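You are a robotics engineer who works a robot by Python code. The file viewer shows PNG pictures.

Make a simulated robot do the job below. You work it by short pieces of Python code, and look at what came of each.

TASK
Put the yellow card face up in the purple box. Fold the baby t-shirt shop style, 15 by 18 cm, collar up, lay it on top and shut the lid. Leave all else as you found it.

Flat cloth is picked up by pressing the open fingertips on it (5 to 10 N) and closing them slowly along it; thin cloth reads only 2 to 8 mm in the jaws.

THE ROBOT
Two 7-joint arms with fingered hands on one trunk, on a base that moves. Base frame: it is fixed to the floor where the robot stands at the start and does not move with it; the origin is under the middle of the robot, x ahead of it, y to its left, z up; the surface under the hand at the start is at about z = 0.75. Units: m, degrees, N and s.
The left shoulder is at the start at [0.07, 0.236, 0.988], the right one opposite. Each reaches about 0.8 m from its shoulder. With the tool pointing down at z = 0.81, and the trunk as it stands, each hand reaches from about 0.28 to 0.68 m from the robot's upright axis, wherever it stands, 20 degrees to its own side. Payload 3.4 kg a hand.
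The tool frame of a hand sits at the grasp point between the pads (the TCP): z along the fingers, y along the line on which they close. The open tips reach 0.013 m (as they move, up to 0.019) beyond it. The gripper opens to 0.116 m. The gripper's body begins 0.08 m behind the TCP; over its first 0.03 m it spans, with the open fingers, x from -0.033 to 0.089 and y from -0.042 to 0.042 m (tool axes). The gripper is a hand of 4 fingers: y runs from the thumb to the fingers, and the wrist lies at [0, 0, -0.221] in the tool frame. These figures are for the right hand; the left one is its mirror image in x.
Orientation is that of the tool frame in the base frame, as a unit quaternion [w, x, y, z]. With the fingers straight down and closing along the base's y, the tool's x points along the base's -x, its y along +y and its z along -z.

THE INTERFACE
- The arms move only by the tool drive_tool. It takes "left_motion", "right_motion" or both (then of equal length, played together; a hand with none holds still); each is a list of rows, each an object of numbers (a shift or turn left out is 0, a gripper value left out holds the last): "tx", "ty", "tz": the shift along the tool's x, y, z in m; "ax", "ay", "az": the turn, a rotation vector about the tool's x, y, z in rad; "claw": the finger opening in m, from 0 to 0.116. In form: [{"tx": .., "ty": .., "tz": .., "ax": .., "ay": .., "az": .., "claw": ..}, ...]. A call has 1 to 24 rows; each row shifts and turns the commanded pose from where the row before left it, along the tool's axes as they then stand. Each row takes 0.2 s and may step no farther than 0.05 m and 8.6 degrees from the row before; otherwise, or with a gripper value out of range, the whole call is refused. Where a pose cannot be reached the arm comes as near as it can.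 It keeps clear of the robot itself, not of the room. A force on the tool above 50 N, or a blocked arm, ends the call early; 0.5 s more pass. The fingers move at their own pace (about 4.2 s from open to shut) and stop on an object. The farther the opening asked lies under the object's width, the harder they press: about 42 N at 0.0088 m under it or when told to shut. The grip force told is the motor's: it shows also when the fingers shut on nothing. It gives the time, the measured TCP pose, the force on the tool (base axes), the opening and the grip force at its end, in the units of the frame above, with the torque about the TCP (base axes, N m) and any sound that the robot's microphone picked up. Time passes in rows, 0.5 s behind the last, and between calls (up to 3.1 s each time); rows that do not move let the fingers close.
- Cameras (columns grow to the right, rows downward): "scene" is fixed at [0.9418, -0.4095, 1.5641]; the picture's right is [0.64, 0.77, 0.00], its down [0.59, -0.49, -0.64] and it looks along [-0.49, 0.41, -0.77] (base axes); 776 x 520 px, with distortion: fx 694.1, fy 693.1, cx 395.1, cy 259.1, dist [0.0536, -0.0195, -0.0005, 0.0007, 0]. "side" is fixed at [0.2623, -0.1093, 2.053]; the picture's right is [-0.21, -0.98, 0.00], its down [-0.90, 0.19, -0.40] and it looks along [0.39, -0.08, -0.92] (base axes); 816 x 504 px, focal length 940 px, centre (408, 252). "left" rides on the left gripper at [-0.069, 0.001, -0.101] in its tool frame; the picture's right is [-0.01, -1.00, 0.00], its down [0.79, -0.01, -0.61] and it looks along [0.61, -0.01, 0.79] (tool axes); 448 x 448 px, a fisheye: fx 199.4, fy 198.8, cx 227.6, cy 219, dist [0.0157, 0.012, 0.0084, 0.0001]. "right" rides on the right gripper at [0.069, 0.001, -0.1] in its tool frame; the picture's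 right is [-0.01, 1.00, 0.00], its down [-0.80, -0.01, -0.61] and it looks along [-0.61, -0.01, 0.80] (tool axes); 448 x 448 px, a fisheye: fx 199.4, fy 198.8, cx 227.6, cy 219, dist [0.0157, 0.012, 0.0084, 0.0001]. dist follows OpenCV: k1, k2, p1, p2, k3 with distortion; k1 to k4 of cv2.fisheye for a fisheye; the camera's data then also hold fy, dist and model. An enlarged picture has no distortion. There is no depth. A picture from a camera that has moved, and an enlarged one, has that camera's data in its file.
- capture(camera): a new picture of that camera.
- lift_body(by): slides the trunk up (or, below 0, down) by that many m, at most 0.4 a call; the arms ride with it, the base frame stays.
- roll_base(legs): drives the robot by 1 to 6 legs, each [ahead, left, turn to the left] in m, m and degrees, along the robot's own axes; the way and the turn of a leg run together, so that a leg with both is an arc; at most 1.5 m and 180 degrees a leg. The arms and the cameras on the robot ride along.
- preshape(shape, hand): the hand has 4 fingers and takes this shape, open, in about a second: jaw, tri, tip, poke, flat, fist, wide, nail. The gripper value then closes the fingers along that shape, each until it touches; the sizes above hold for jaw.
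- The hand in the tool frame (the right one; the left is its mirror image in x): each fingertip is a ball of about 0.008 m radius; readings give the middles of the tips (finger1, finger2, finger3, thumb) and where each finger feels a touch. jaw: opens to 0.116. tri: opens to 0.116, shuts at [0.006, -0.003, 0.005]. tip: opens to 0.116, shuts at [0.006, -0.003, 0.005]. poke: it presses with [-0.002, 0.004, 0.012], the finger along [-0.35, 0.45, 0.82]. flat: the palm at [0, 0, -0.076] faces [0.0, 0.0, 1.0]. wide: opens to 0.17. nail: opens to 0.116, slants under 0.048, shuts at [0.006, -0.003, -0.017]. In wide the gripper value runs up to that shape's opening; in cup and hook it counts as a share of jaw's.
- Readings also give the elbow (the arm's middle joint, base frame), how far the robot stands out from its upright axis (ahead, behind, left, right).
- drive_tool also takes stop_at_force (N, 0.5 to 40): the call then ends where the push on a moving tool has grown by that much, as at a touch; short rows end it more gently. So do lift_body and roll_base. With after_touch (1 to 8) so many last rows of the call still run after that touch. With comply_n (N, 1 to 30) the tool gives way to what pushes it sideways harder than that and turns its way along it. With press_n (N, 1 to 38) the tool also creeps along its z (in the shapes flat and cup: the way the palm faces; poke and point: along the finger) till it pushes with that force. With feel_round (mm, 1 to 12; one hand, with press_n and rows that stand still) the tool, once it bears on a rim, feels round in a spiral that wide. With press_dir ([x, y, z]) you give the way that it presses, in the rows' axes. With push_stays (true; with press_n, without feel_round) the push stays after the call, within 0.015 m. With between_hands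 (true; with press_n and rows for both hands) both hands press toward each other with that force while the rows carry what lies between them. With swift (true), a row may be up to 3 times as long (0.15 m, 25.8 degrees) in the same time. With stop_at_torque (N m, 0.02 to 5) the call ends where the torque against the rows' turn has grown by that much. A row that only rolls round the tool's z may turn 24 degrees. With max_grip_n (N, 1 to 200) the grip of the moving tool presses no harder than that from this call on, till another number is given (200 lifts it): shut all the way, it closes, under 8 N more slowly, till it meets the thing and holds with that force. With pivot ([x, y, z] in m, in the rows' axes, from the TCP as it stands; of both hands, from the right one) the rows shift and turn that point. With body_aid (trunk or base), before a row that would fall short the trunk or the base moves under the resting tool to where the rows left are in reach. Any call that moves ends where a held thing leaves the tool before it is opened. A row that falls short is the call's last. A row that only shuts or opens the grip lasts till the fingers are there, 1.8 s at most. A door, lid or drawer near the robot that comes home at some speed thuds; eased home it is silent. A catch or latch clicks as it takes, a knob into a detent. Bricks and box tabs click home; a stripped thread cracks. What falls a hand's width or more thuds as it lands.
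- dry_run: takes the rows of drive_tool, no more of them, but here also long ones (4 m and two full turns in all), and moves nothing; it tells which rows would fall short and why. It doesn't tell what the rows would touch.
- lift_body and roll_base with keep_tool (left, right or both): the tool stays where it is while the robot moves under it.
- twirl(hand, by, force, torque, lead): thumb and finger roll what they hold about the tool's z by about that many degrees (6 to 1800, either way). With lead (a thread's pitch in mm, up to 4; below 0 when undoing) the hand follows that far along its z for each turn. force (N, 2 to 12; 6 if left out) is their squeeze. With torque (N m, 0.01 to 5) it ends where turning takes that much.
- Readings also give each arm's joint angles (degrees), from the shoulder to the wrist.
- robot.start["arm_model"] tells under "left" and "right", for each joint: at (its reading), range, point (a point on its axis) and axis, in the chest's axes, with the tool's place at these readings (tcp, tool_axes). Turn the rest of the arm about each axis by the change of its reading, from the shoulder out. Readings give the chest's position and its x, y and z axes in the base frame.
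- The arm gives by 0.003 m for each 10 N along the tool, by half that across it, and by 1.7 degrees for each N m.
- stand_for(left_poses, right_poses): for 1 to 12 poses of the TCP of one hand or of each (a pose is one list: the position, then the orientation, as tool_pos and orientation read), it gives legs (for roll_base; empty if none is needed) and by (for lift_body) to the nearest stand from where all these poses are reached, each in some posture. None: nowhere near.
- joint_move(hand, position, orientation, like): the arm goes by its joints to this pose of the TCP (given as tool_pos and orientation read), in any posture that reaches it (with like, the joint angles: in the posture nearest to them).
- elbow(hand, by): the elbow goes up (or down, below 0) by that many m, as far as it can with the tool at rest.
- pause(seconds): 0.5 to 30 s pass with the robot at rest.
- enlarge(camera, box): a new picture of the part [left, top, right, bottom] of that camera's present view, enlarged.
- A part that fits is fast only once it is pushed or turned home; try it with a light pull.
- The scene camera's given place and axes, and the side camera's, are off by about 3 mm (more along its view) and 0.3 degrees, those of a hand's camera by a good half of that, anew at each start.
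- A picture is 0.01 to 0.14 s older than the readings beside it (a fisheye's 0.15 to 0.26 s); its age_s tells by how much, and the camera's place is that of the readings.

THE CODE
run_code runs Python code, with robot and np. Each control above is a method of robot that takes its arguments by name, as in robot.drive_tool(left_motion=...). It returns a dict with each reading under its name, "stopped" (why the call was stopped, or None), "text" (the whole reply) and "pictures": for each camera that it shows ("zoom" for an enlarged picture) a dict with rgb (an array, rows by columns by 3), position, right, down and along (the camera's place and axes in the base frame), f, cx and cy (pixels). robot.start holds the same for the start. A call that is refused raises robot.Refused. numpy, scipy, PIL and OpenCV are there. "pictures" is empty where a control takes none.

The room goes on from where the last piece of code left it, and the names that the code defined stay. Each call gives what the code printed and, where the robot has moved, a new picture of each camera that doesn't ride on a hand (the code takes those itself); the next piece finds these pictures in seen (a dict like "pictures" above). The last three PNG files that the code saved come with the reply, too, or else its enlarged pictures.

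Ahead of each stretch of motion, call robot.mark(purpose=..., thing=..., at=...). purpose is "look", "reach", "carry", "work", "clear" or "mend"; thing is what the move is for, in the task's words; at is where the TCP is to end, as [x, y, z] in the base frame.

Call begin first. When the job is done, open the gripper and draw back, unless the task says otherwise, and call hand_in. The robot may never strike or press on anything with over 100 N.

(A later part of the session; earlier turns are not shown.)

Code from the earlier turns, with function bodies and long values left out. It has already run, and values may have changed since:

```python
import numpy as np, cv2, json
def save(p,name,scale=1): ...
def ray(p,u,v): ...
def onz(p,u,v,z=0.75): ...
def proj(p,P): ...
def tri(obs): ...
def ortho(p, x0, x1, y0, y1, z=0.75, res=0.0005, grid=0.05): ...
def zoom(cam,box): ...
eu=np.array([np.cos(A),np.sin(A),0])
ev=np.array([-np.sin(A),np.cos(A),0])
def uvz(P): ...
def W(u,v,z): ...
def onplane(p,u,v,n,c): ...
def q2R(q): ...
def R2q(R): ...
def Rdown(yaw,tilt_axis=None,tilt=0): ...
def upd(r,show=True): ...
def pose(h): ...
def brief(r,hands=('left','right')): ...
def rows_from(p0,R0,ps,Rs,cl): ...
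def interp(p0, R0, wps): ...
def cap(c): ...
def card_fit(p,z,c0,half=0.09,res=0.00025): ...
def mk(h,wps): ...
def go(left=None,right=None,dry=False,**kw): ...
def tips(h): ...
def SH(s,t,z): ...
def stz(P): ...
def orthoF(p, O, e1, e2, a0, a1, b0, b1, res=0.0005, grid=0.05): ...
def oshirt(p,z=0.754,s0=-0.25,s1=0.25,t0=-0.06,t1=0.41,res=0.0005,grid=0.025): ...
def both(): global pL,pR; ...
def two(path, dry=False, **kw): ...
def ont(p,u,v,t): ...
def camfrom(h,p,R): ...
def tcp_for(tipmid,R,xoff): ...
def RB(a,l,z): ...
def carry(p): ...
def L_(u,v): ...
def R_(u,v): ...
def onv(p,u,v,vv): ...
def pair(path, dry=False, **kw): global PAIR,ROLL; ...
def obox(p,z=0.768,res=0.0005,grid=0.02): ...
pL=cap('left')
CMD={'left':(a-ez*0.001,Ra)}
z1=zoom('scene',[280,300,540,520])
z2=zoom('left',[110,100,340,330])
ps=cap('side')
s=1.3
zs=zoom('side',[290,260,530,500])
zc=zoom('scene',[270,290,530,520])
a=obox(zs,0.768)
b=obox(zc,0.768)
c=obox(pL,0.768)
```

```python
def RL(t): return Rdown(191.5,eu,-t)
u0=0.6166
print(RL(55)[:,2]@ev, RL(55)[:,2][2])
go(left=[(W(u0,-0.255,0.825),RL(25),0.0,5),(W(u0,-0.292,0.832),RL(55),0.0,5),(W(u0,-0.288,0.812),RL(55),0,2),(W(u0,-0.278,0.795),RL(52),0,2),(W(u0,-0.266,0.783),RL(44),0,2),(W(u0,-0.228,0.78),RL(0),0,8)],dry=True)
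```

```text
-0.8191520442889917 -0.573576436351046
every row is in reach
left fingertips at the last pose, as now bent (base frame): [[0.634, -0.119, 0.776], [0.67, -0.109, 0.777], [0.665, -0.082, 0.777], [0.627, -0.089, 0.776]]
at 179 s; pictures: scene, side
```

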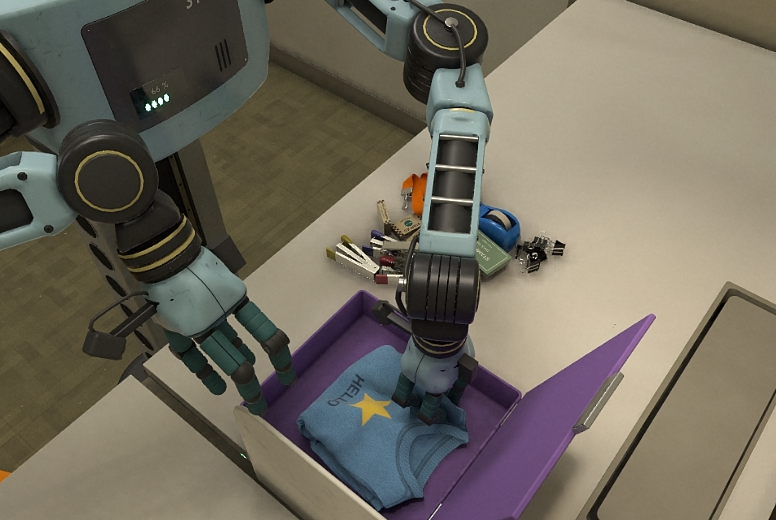

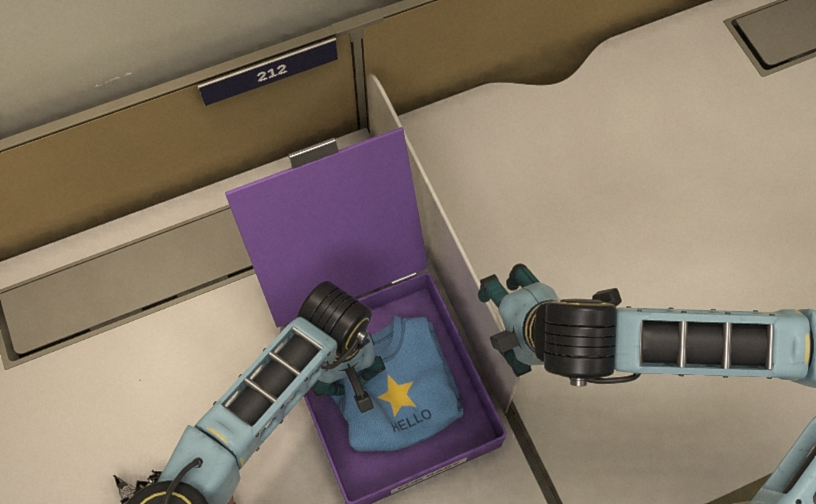

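```python
robot.mark(purpose="mend",thing="baby t-shirt, left shoulder flap",at=W(u0,-0.292,0.832).tolist())
p0,R0=CMD['left']
r=go(left=[(p0,R0,0.0,2),(W(u0,-0.255,0.825),RL(25),0.0,5),(W(u0,-0.292,0.832),RL(55),0.0,5)])
```

```text
t 181.9 stopped None | clock: 181.9
  left p [0.6623, -0.163, 0.8325] uvz [ 0.6165 -0.2918  0.8325] F [-0.6, -0.7, -3.0] w 0.0137 g 29.7 q [56.6, 19.7, -72.0, 71.8, -75.2, 48.8, 118.3] elb [0.3957 0.0991 1.002 ]
   left joints allow a turn about the tool's z of: [290.0, -110.0]
at 182 s; pictures: scene, side
```

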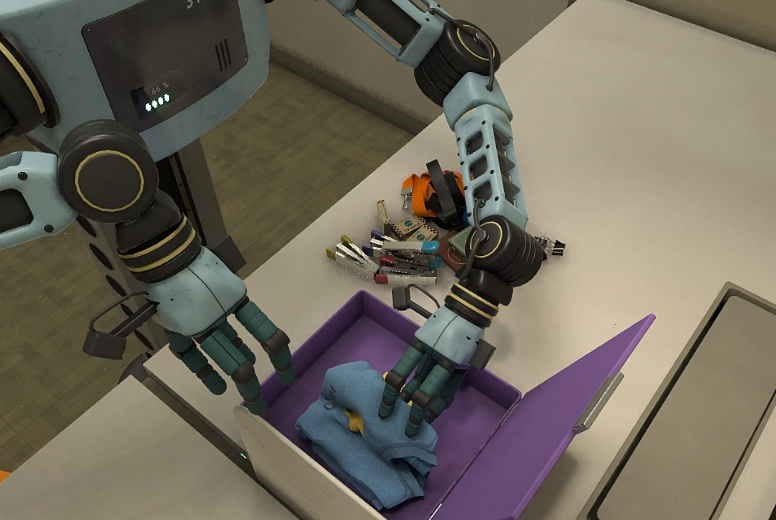

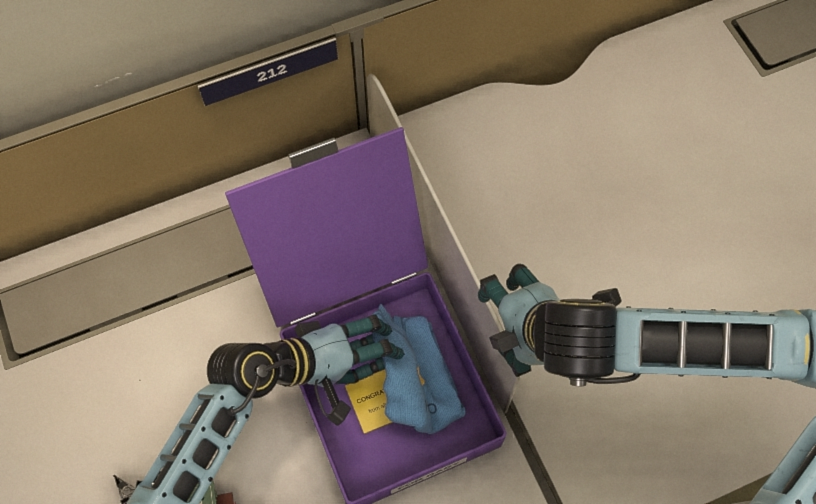

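```python
both()
z1=zoom('scene',[280,300,540,520]); save(z1,'z1.png',1.3)
zs=zoom('side',[270,260,530,500]); save(zs,'zs.png',1.3)
```

```text
at 182 s; pictures: lr.png, z1.png, zs.png
```

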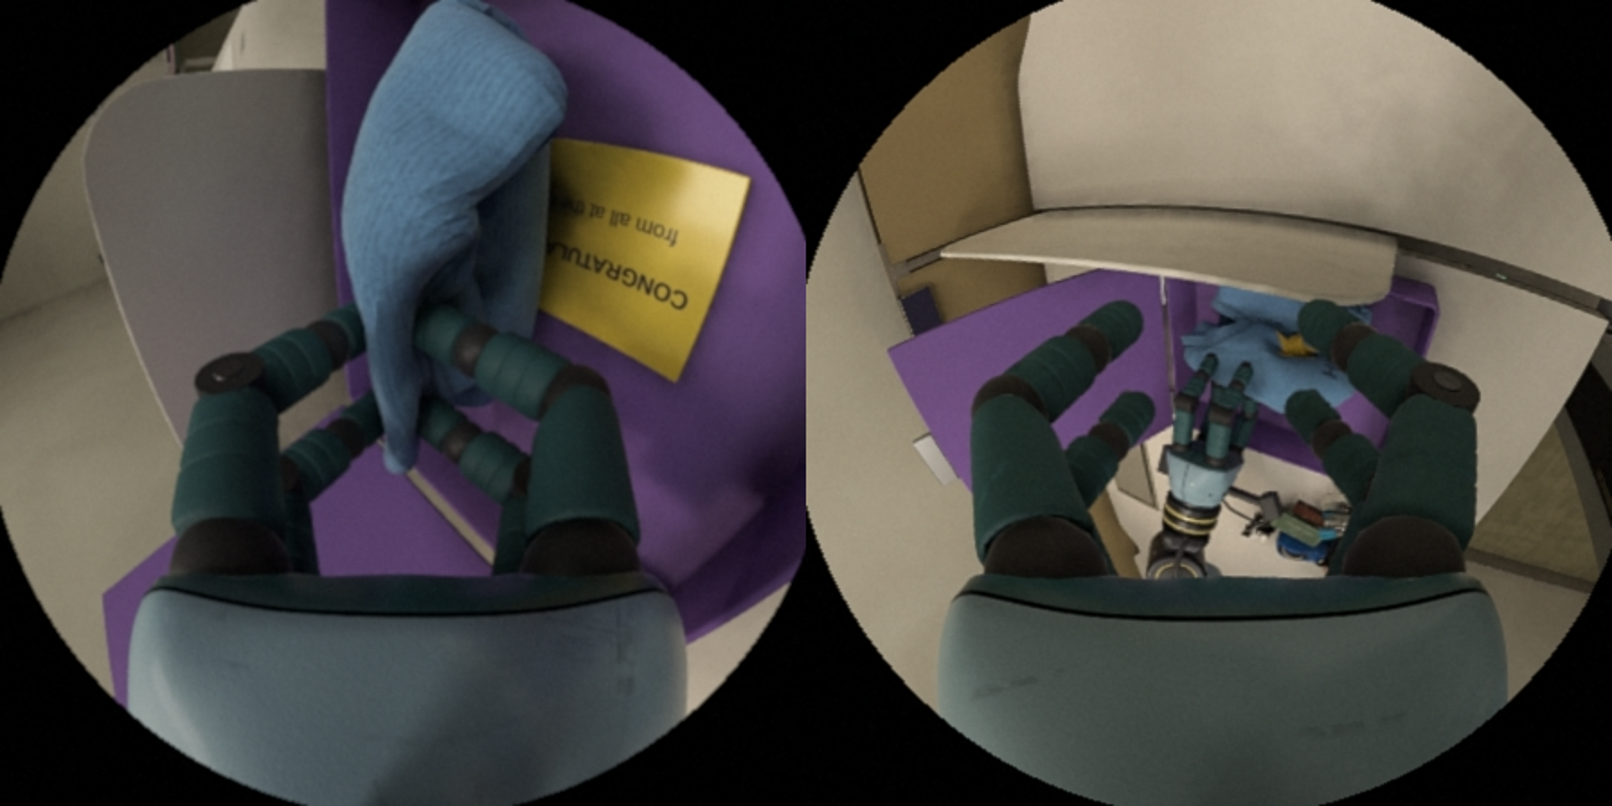

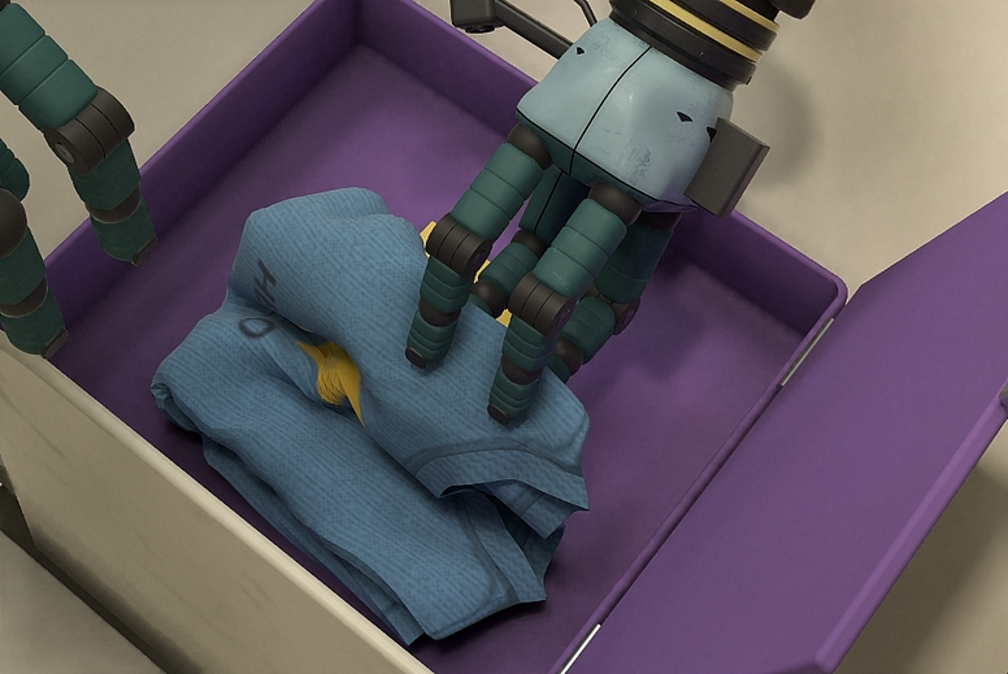

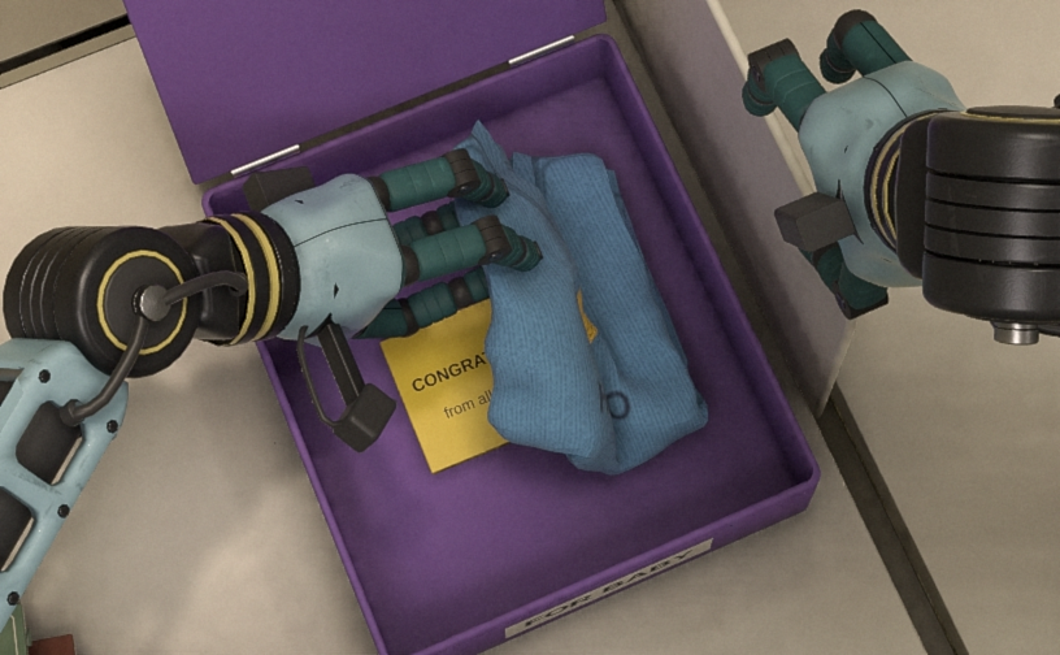

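```python
z2=zoom('left',[170,40,360,280]); 
im=z2['rgb'].astype(float); im=np.clip((im/255)**0.65*255,0,255).astype(np.uint8)
save(im,'z2.png',1.8)
for nm,(x,y),z in [('a',(545,250),0.756),('b',(533,335),0.756),('c',(488,402),0.756),('d',(550,150),0.756)]:
    print(nm, uvz(onz(*L_(x,y),z)))
print(tips('left'))
```

```text
a [ 0.5831 -0.2988  0.756 ]
b [ 0.625  -0.2971  0.756 ]
c [ 0.68   -0.3182  0.756 ]
d [ 0.5396 -0.3026  0.756 ]
[array([ 0.5972, -0.3028,  0.8421]), array([ 0.6354, -0.3015,  0.8396]), array([ 0.6356, -0.2883,  0.8244]), array([ 0.5977, -0.2877,  0.8255])]
at 182 s; pictures: z2.png
```

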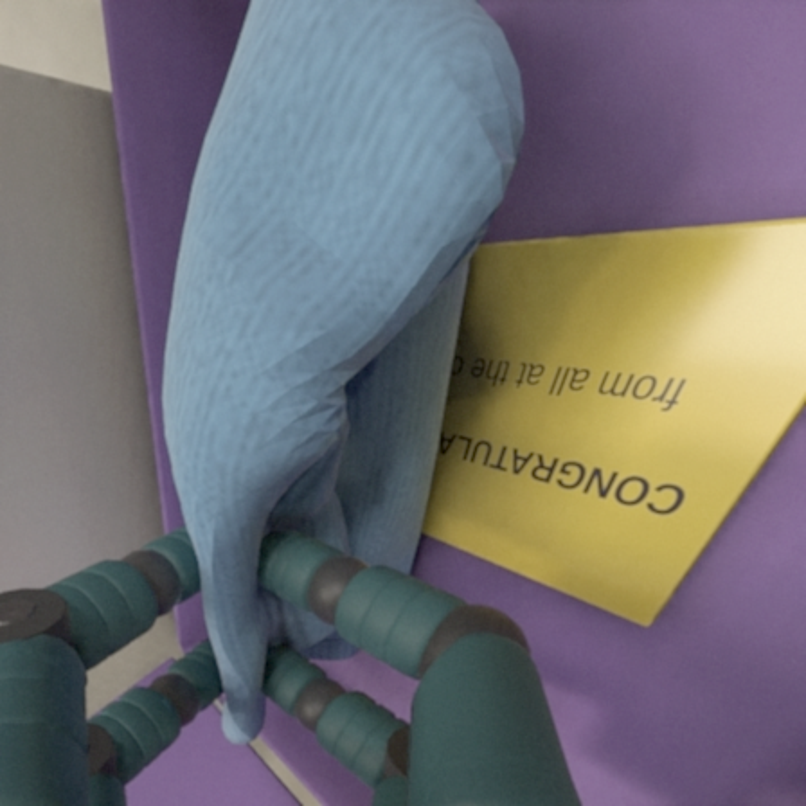

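```python
for (x,y) in [(345,400),(335,470),(348,540),(300,640),(355,650)]:
    o,d=ray(z2,x/1.8,y/1.8)
    print((x,y),[np.round(uvz(o+d*((uu-o@eu)/(d@eu))),3).tolist() for uu in (0.58,0.595,0.61,0.625,0.645)])
```

```text
(345, 400) [[0.58, -0.368, 0.729], [0.595, -0.443, 0.652], [0.61, -0.518, 0.576], [0.625, -0.593, 0.499], [0.645, -0.693, 0.397]]
(335, 470) [[0.58, -0.291, 0.808], [0.595, -0.33, 0.769], [0.61, -0.368, 0.73], [0.625, -0.407, 0.691], [0.645, -0.458, 0.639]]
(348, 540) [[0.58, -0.259, 0.836], [0.595, -0.282, 0.81], [0.61, -0.305, 0.784], [0.625, -0.329, 0.758], [0.645, -0.36, 0.723]]
(300, 640) [[0.58, -0.241, 0.862], [0.595, -0.256, 0.848], [0.61, -0.271, 0.834], [0.625, -0.286, 0.82], [0.645, -0.306, 0.801]]
(355, 650) [[0.58, -0.236, 0.857], [0.595, -0.249, 0.842], [0.61, -0.261, 0.826], [0.625, -0.273, 0.81], [0.645, -0.29, 0.789]]
at 182 s; pictures: none, as the robot has not moved
```

```python
robot.mark(purpose="mend",thing="baby t-shirt, left shoulder flap",at=W(u0,-0.254,0.779).tolist())
r=go(left=[(W(u0,-0.286,0.815),RL(57),0,2),(W(u0,-0.276,0.799),RL(56),0,2),(W(u0,-0.267,0.787),RL(46),0,2),(W(u0,-0.254,0.779),RL(30),0,3)],stop_at_force=12)
```

```text
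t 185.3 stopped None | clock: 185.3
  left p [0.6544, -0.1251, 0.7805] uvz [ 0.6163 -0.2531  0.7805] F [-0.3, -1.3, 1.5] w 0.0133 g 29.8 q [66.4, 16.6, -85.4, 69.5, -89.9, 56.8, 135.9] elb [0.417  0.0835 1.035 ]
   left joints allow a turn about the tool's z of: [300.0, -30.0]
at 185 s; pictures: scene, side
```

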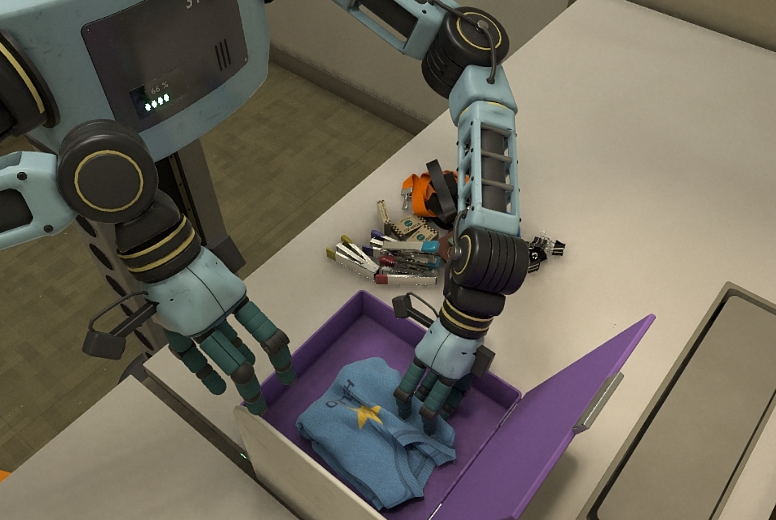

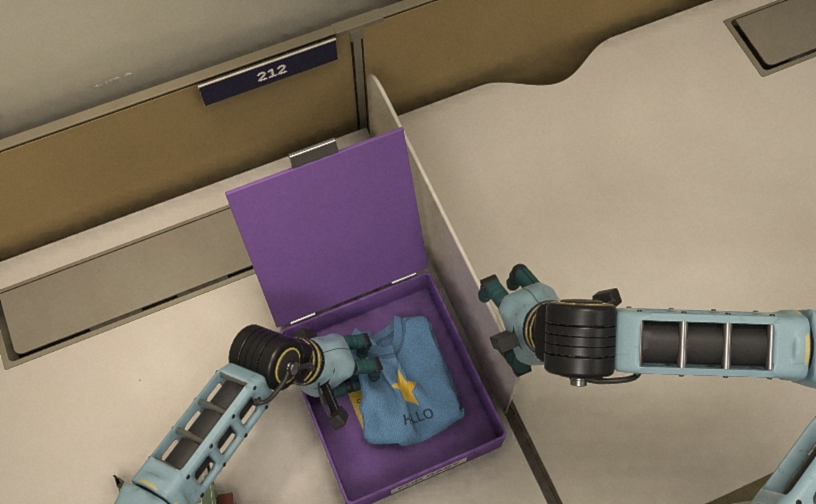

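```python
both()
z1=zoom('scene',[280,300,540,520]); save(z1,'z1.png',1.3)
zs=zoom('side',[270,260,530,500]); save(zs,'zs.png',1.3)
```

```text
at 185 s; pictures: lr.png, z1.png, zs.png
```

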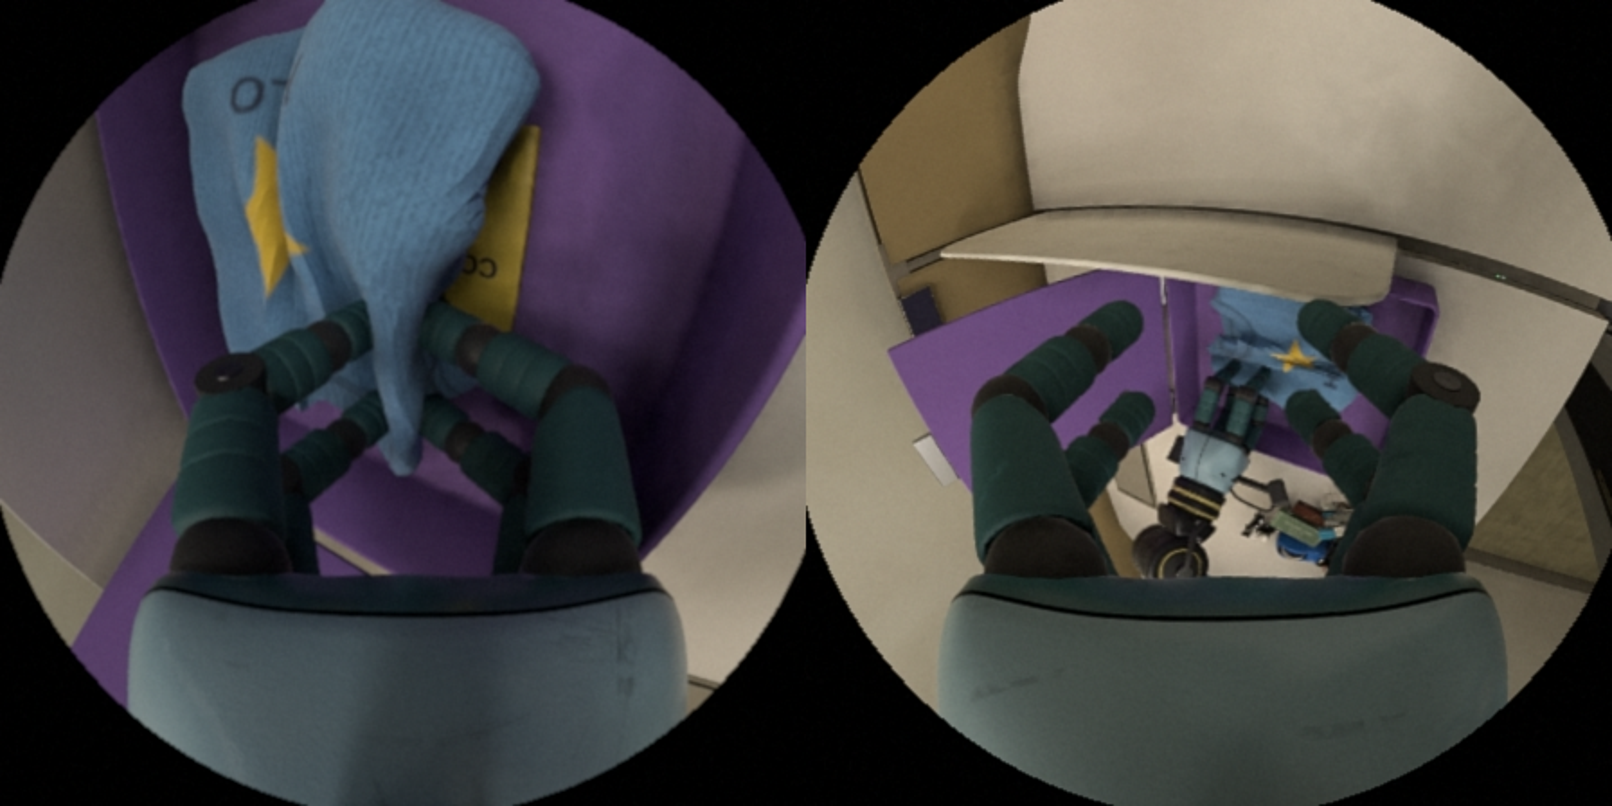

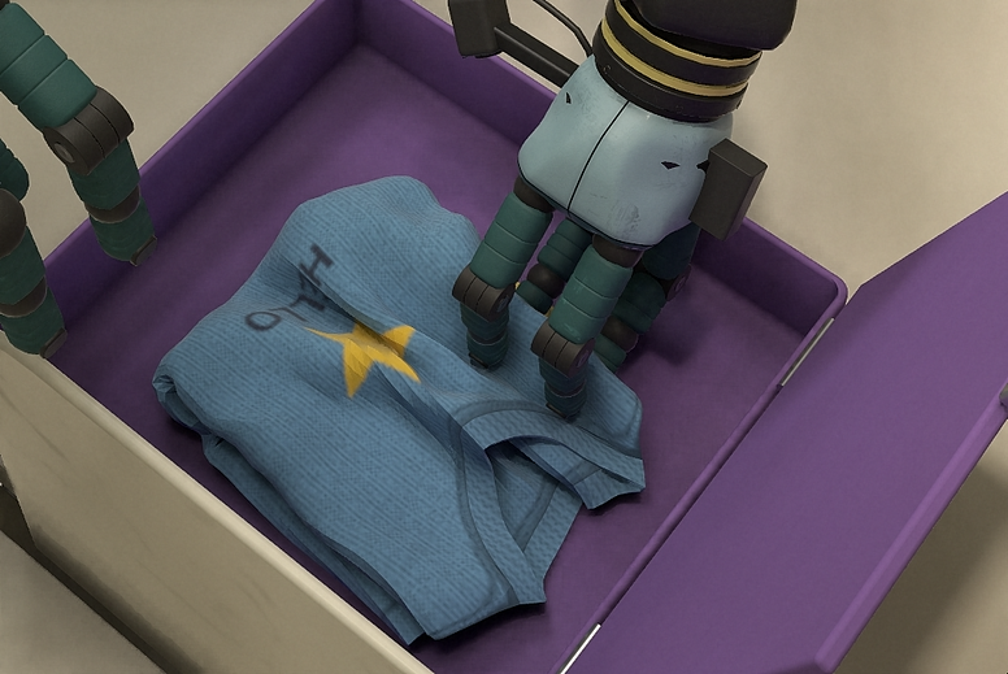

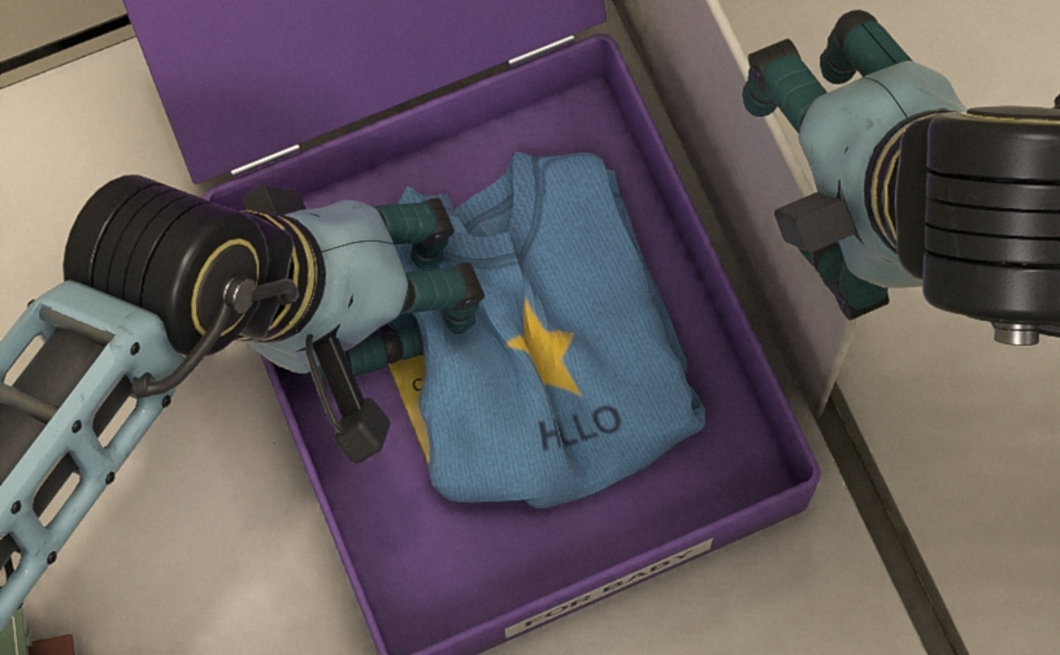

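```python
robot.mark(purpose="mend",thing="baby t-shirt, left shoulder flap",at=W(u0,-0.229,0.779).tolist())
r=go(left=[(W(u0,-0.241,0.778),RL(17),0,3),(W(u0,-0.229,0.779),RL(3),0,3)],stop_at_force=12)
```

```text
t 187.3 stopped None | clock: 187.3
  left p [0.6501, -0.1009, 0.7816] uvz [ 0.6169 -0.2285  0.7816] F [-0.2, -1.3, 2.4] w 0.013 g 29.8 q [76.1, 3.8, -95.4, 60.6, -97.7, 74.8, 148.3] elb [0.4353 0.0227 1.073 ]
   left joints allow a turn about the tool's z of: [320.0, -20.0]
at 187 s; pictures: scene, side
```

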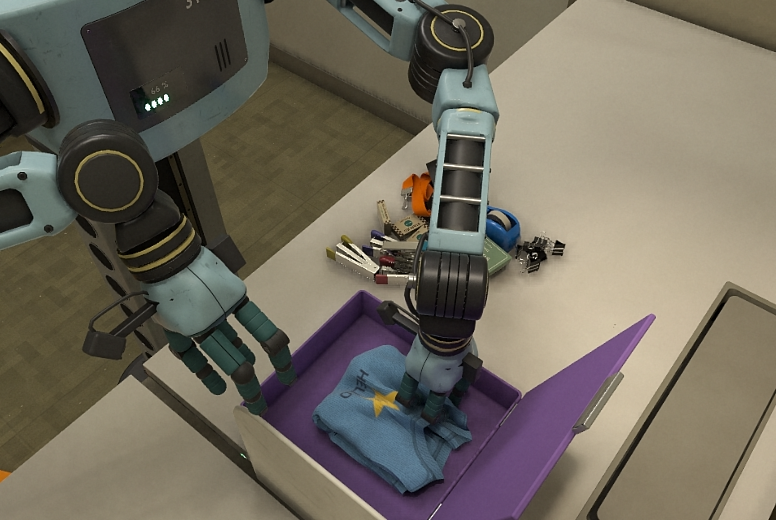

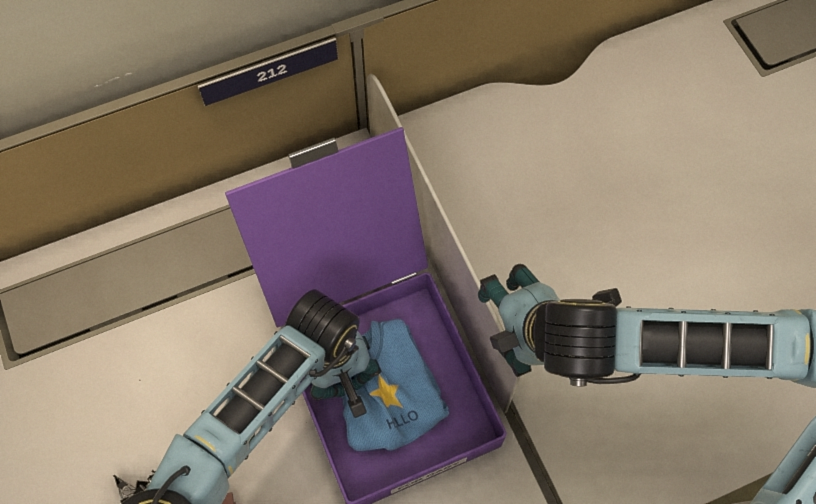

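```python
both()
z1=zoom('scene',[280,300,540,520]); save(z1,'z1.png',1.3)
zs=zoom('side',[270,260,530,500]); save(zs,'zs.png',1.3)
```

```text
at 187 s; pictures: lr.png, z1.png, zs.png
```

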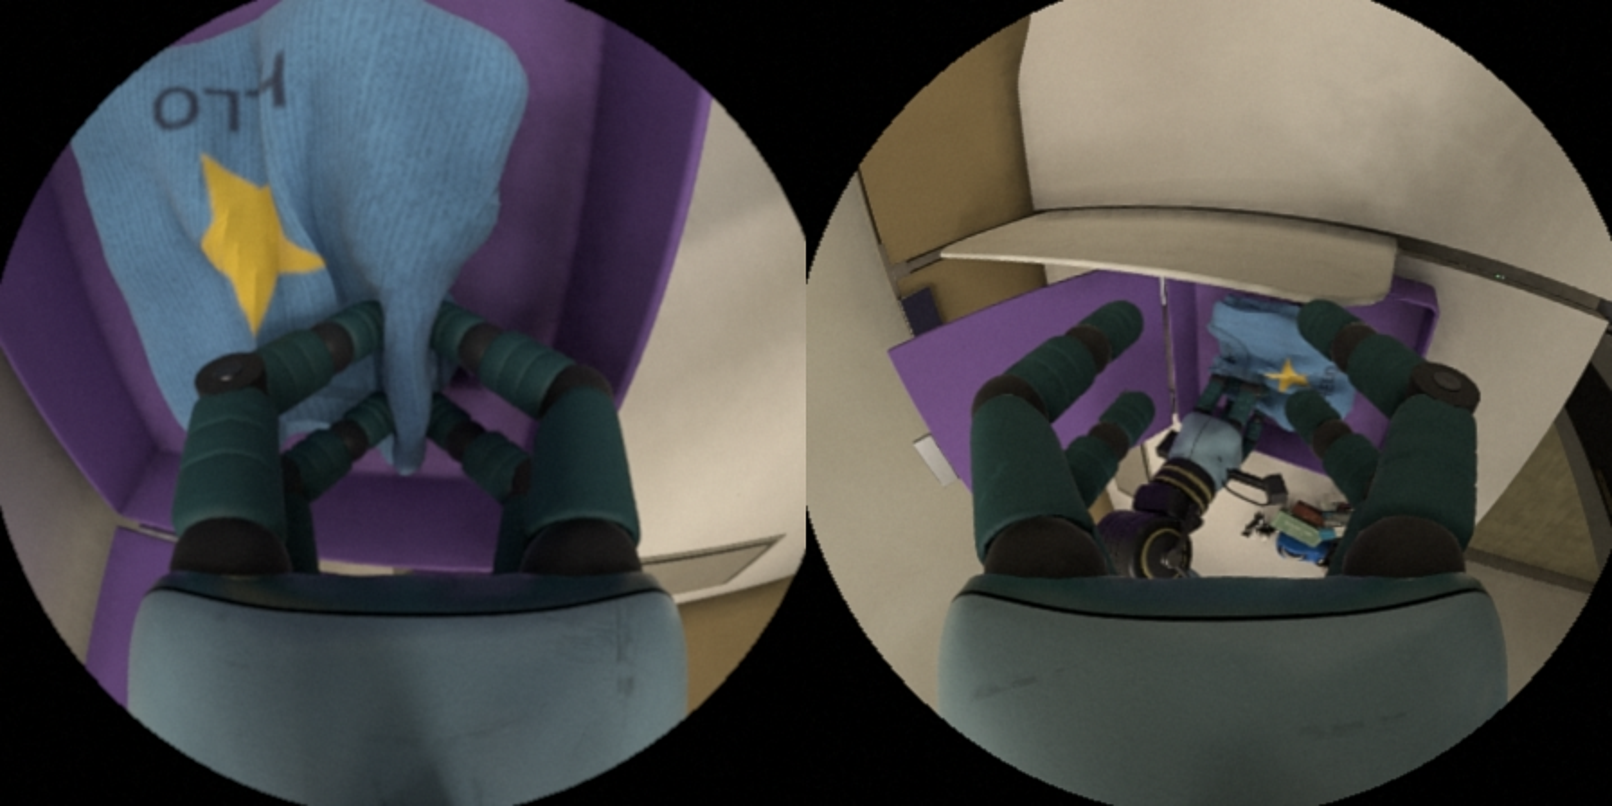

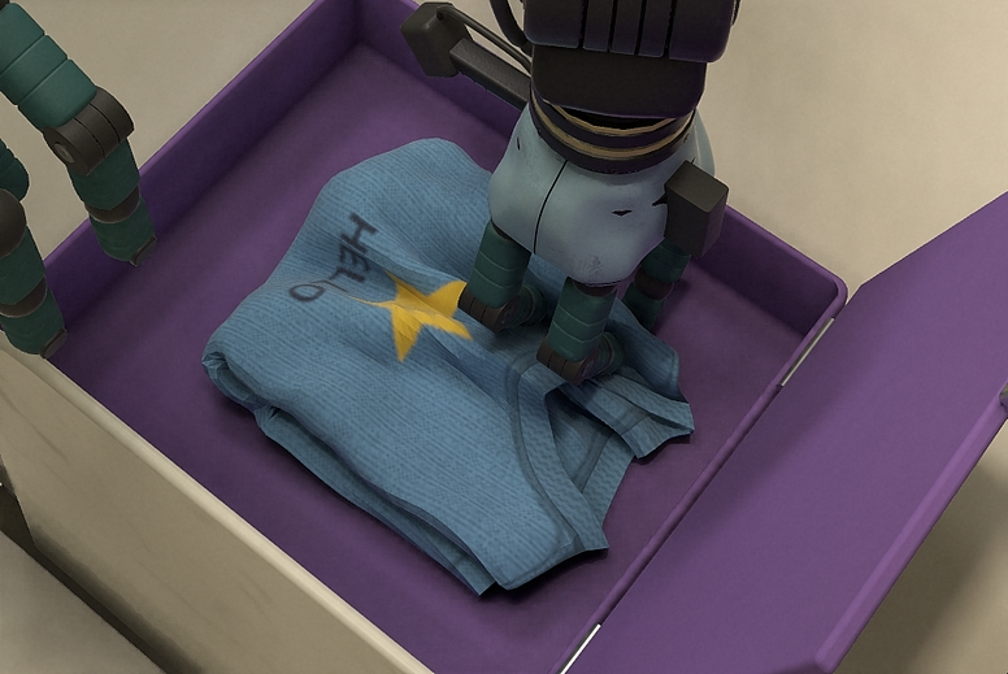

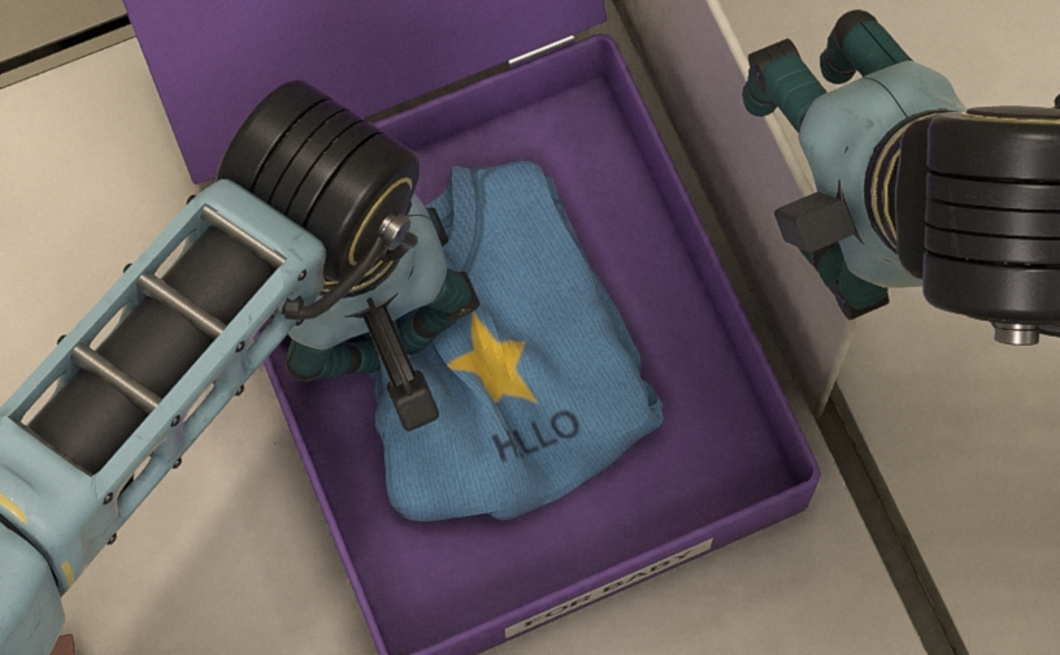

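```python
robot.mark(purpose="clear",thing="baby t-shirt",at=W(0.605,-0.245,0.84).tolist())
r=go(left=[(W(u0,-0.229,0.784),RL(1),0.036,1),(None,None,0.036,4),(W(u0,-0.229,0.812),RL(0),0.036,3),(W(0.605,-0.245,0.84),RL(0),0.036,2)])
```

```text
t 189.9 stopped None | clock: 189.9
  left p [0.6415, -0.1192, 0.8405] uvz [ 0.6049 -0.2447  0.8405] F [0.0, -0.1, -0.4] w 0.0364 g 0.0 q [82.2, 1.8, -93.5, 64.4, -95.6, 83.0, 152.9] elb [0.4403 0.0125 1.102 ]
   left joints allow a turn about the tool's z of: [320.0, -20.0]
at 190 s; pictures: scene, side
```

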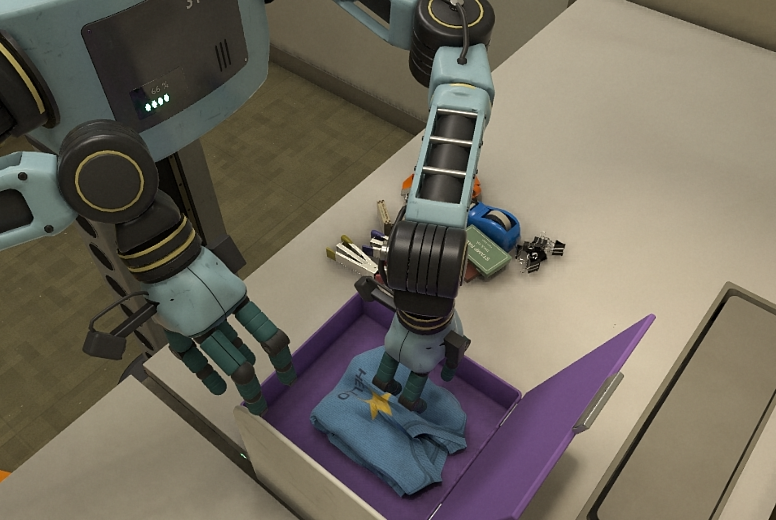

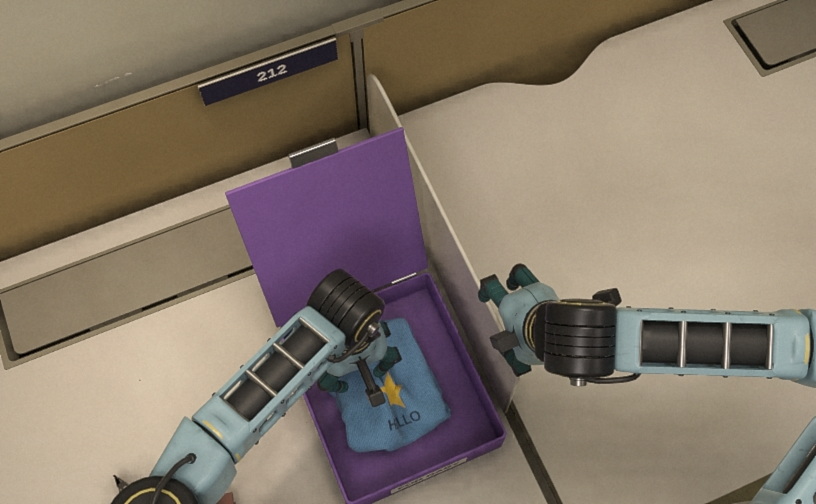

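```python
both()
z1=zoom('scene',[280,300,540,520]); save(z1,'z1.png',1.3)
zs=zoom('side',[270,260,530,500])
save(np.hstack([obox(zs,0.772),obox(z1,0.772),obox(pL,0.772)]),'o.png',1.1)
```

```text
at 190 s; pictures: lr.png, z1.png, o.png
```

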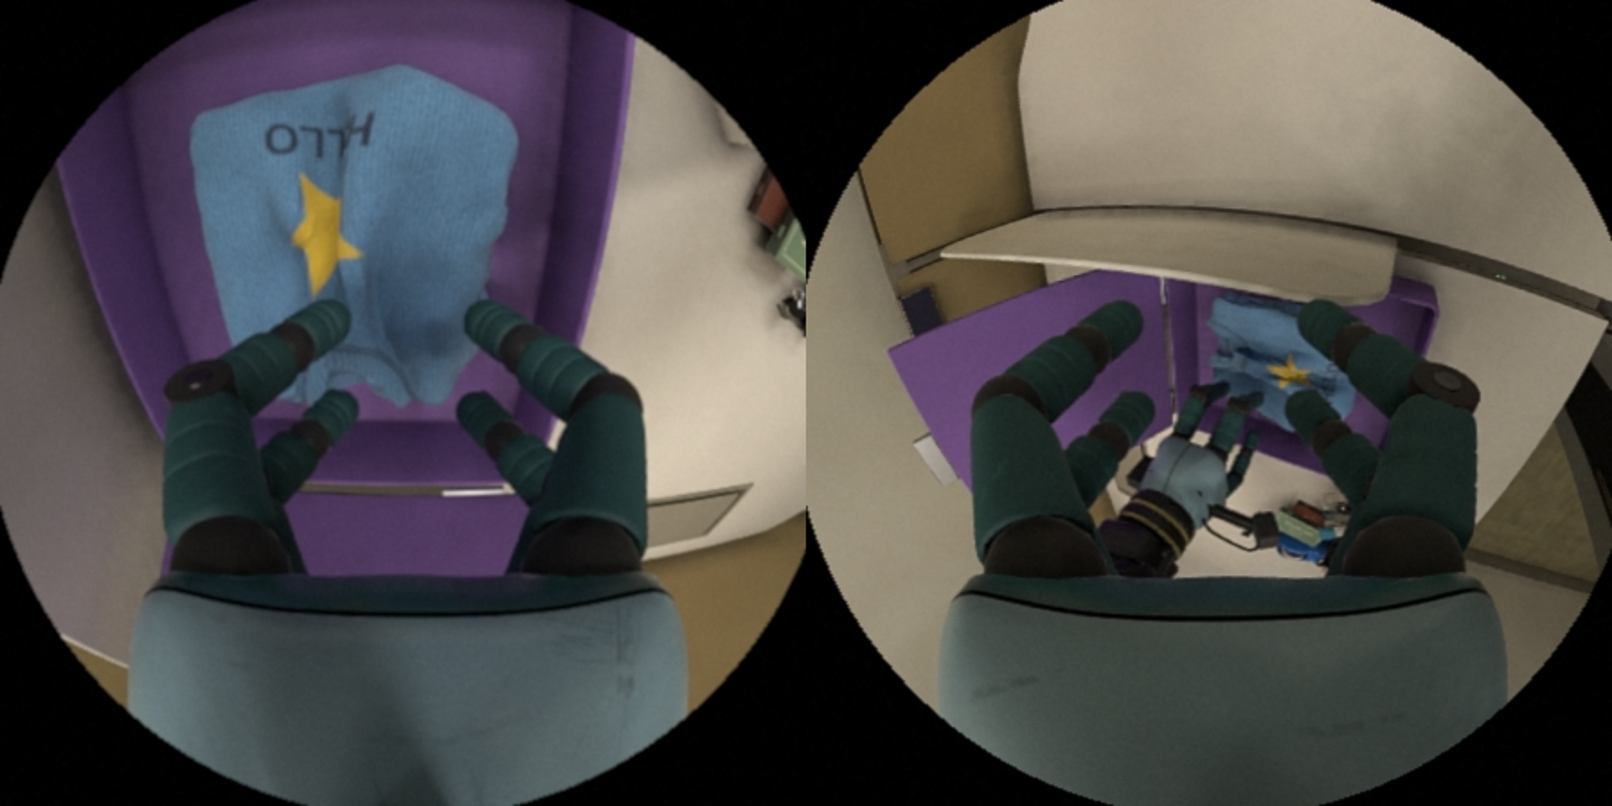

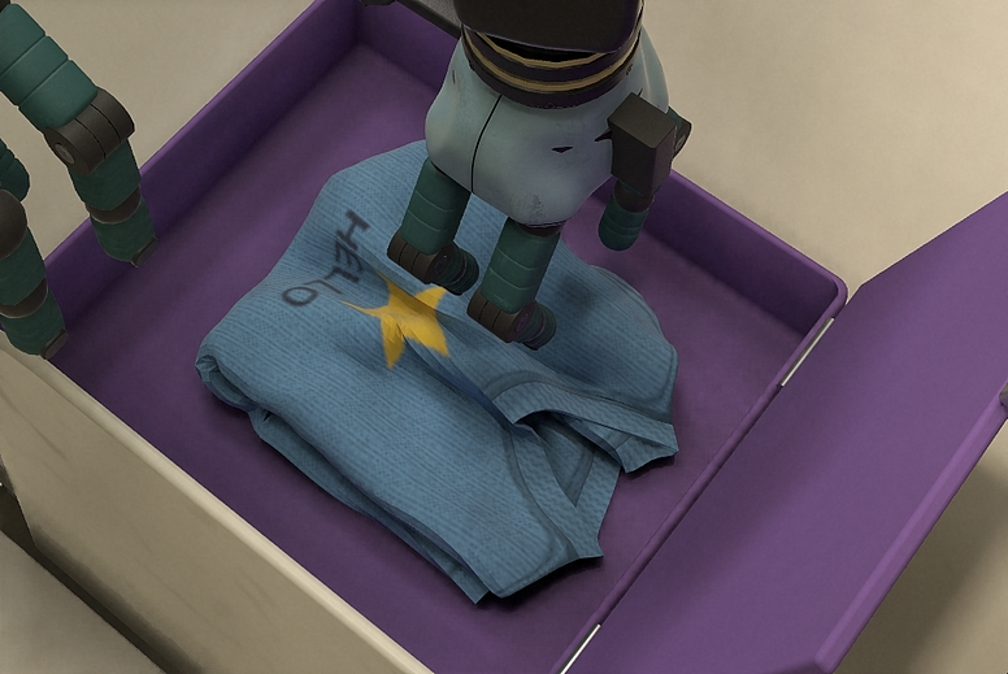

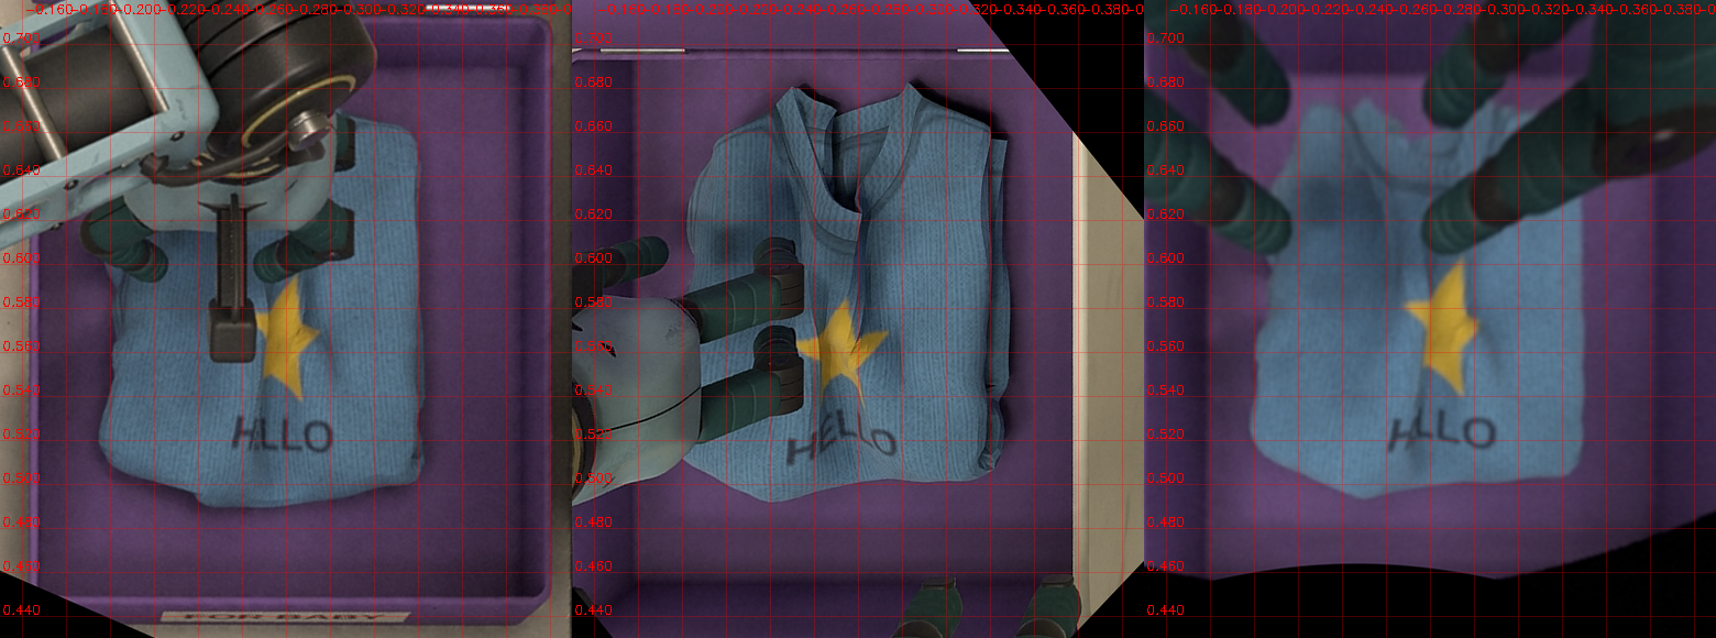

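```python
zl=zoom('left',[90,20,310,240]); save(zl,'zl.png',1.8)
zr=zoom('right',[200,145,320,265]); save(zr,'zr.png',1.8)
save(zs,'zs.png',1.3)
print(zl['rgb'].shape,zr['rgb'].shape)
```

```text
(448, 448, 3) (448, 448, 3)
at 190 s; pictures: zl.png, zr.png, zs.png
```

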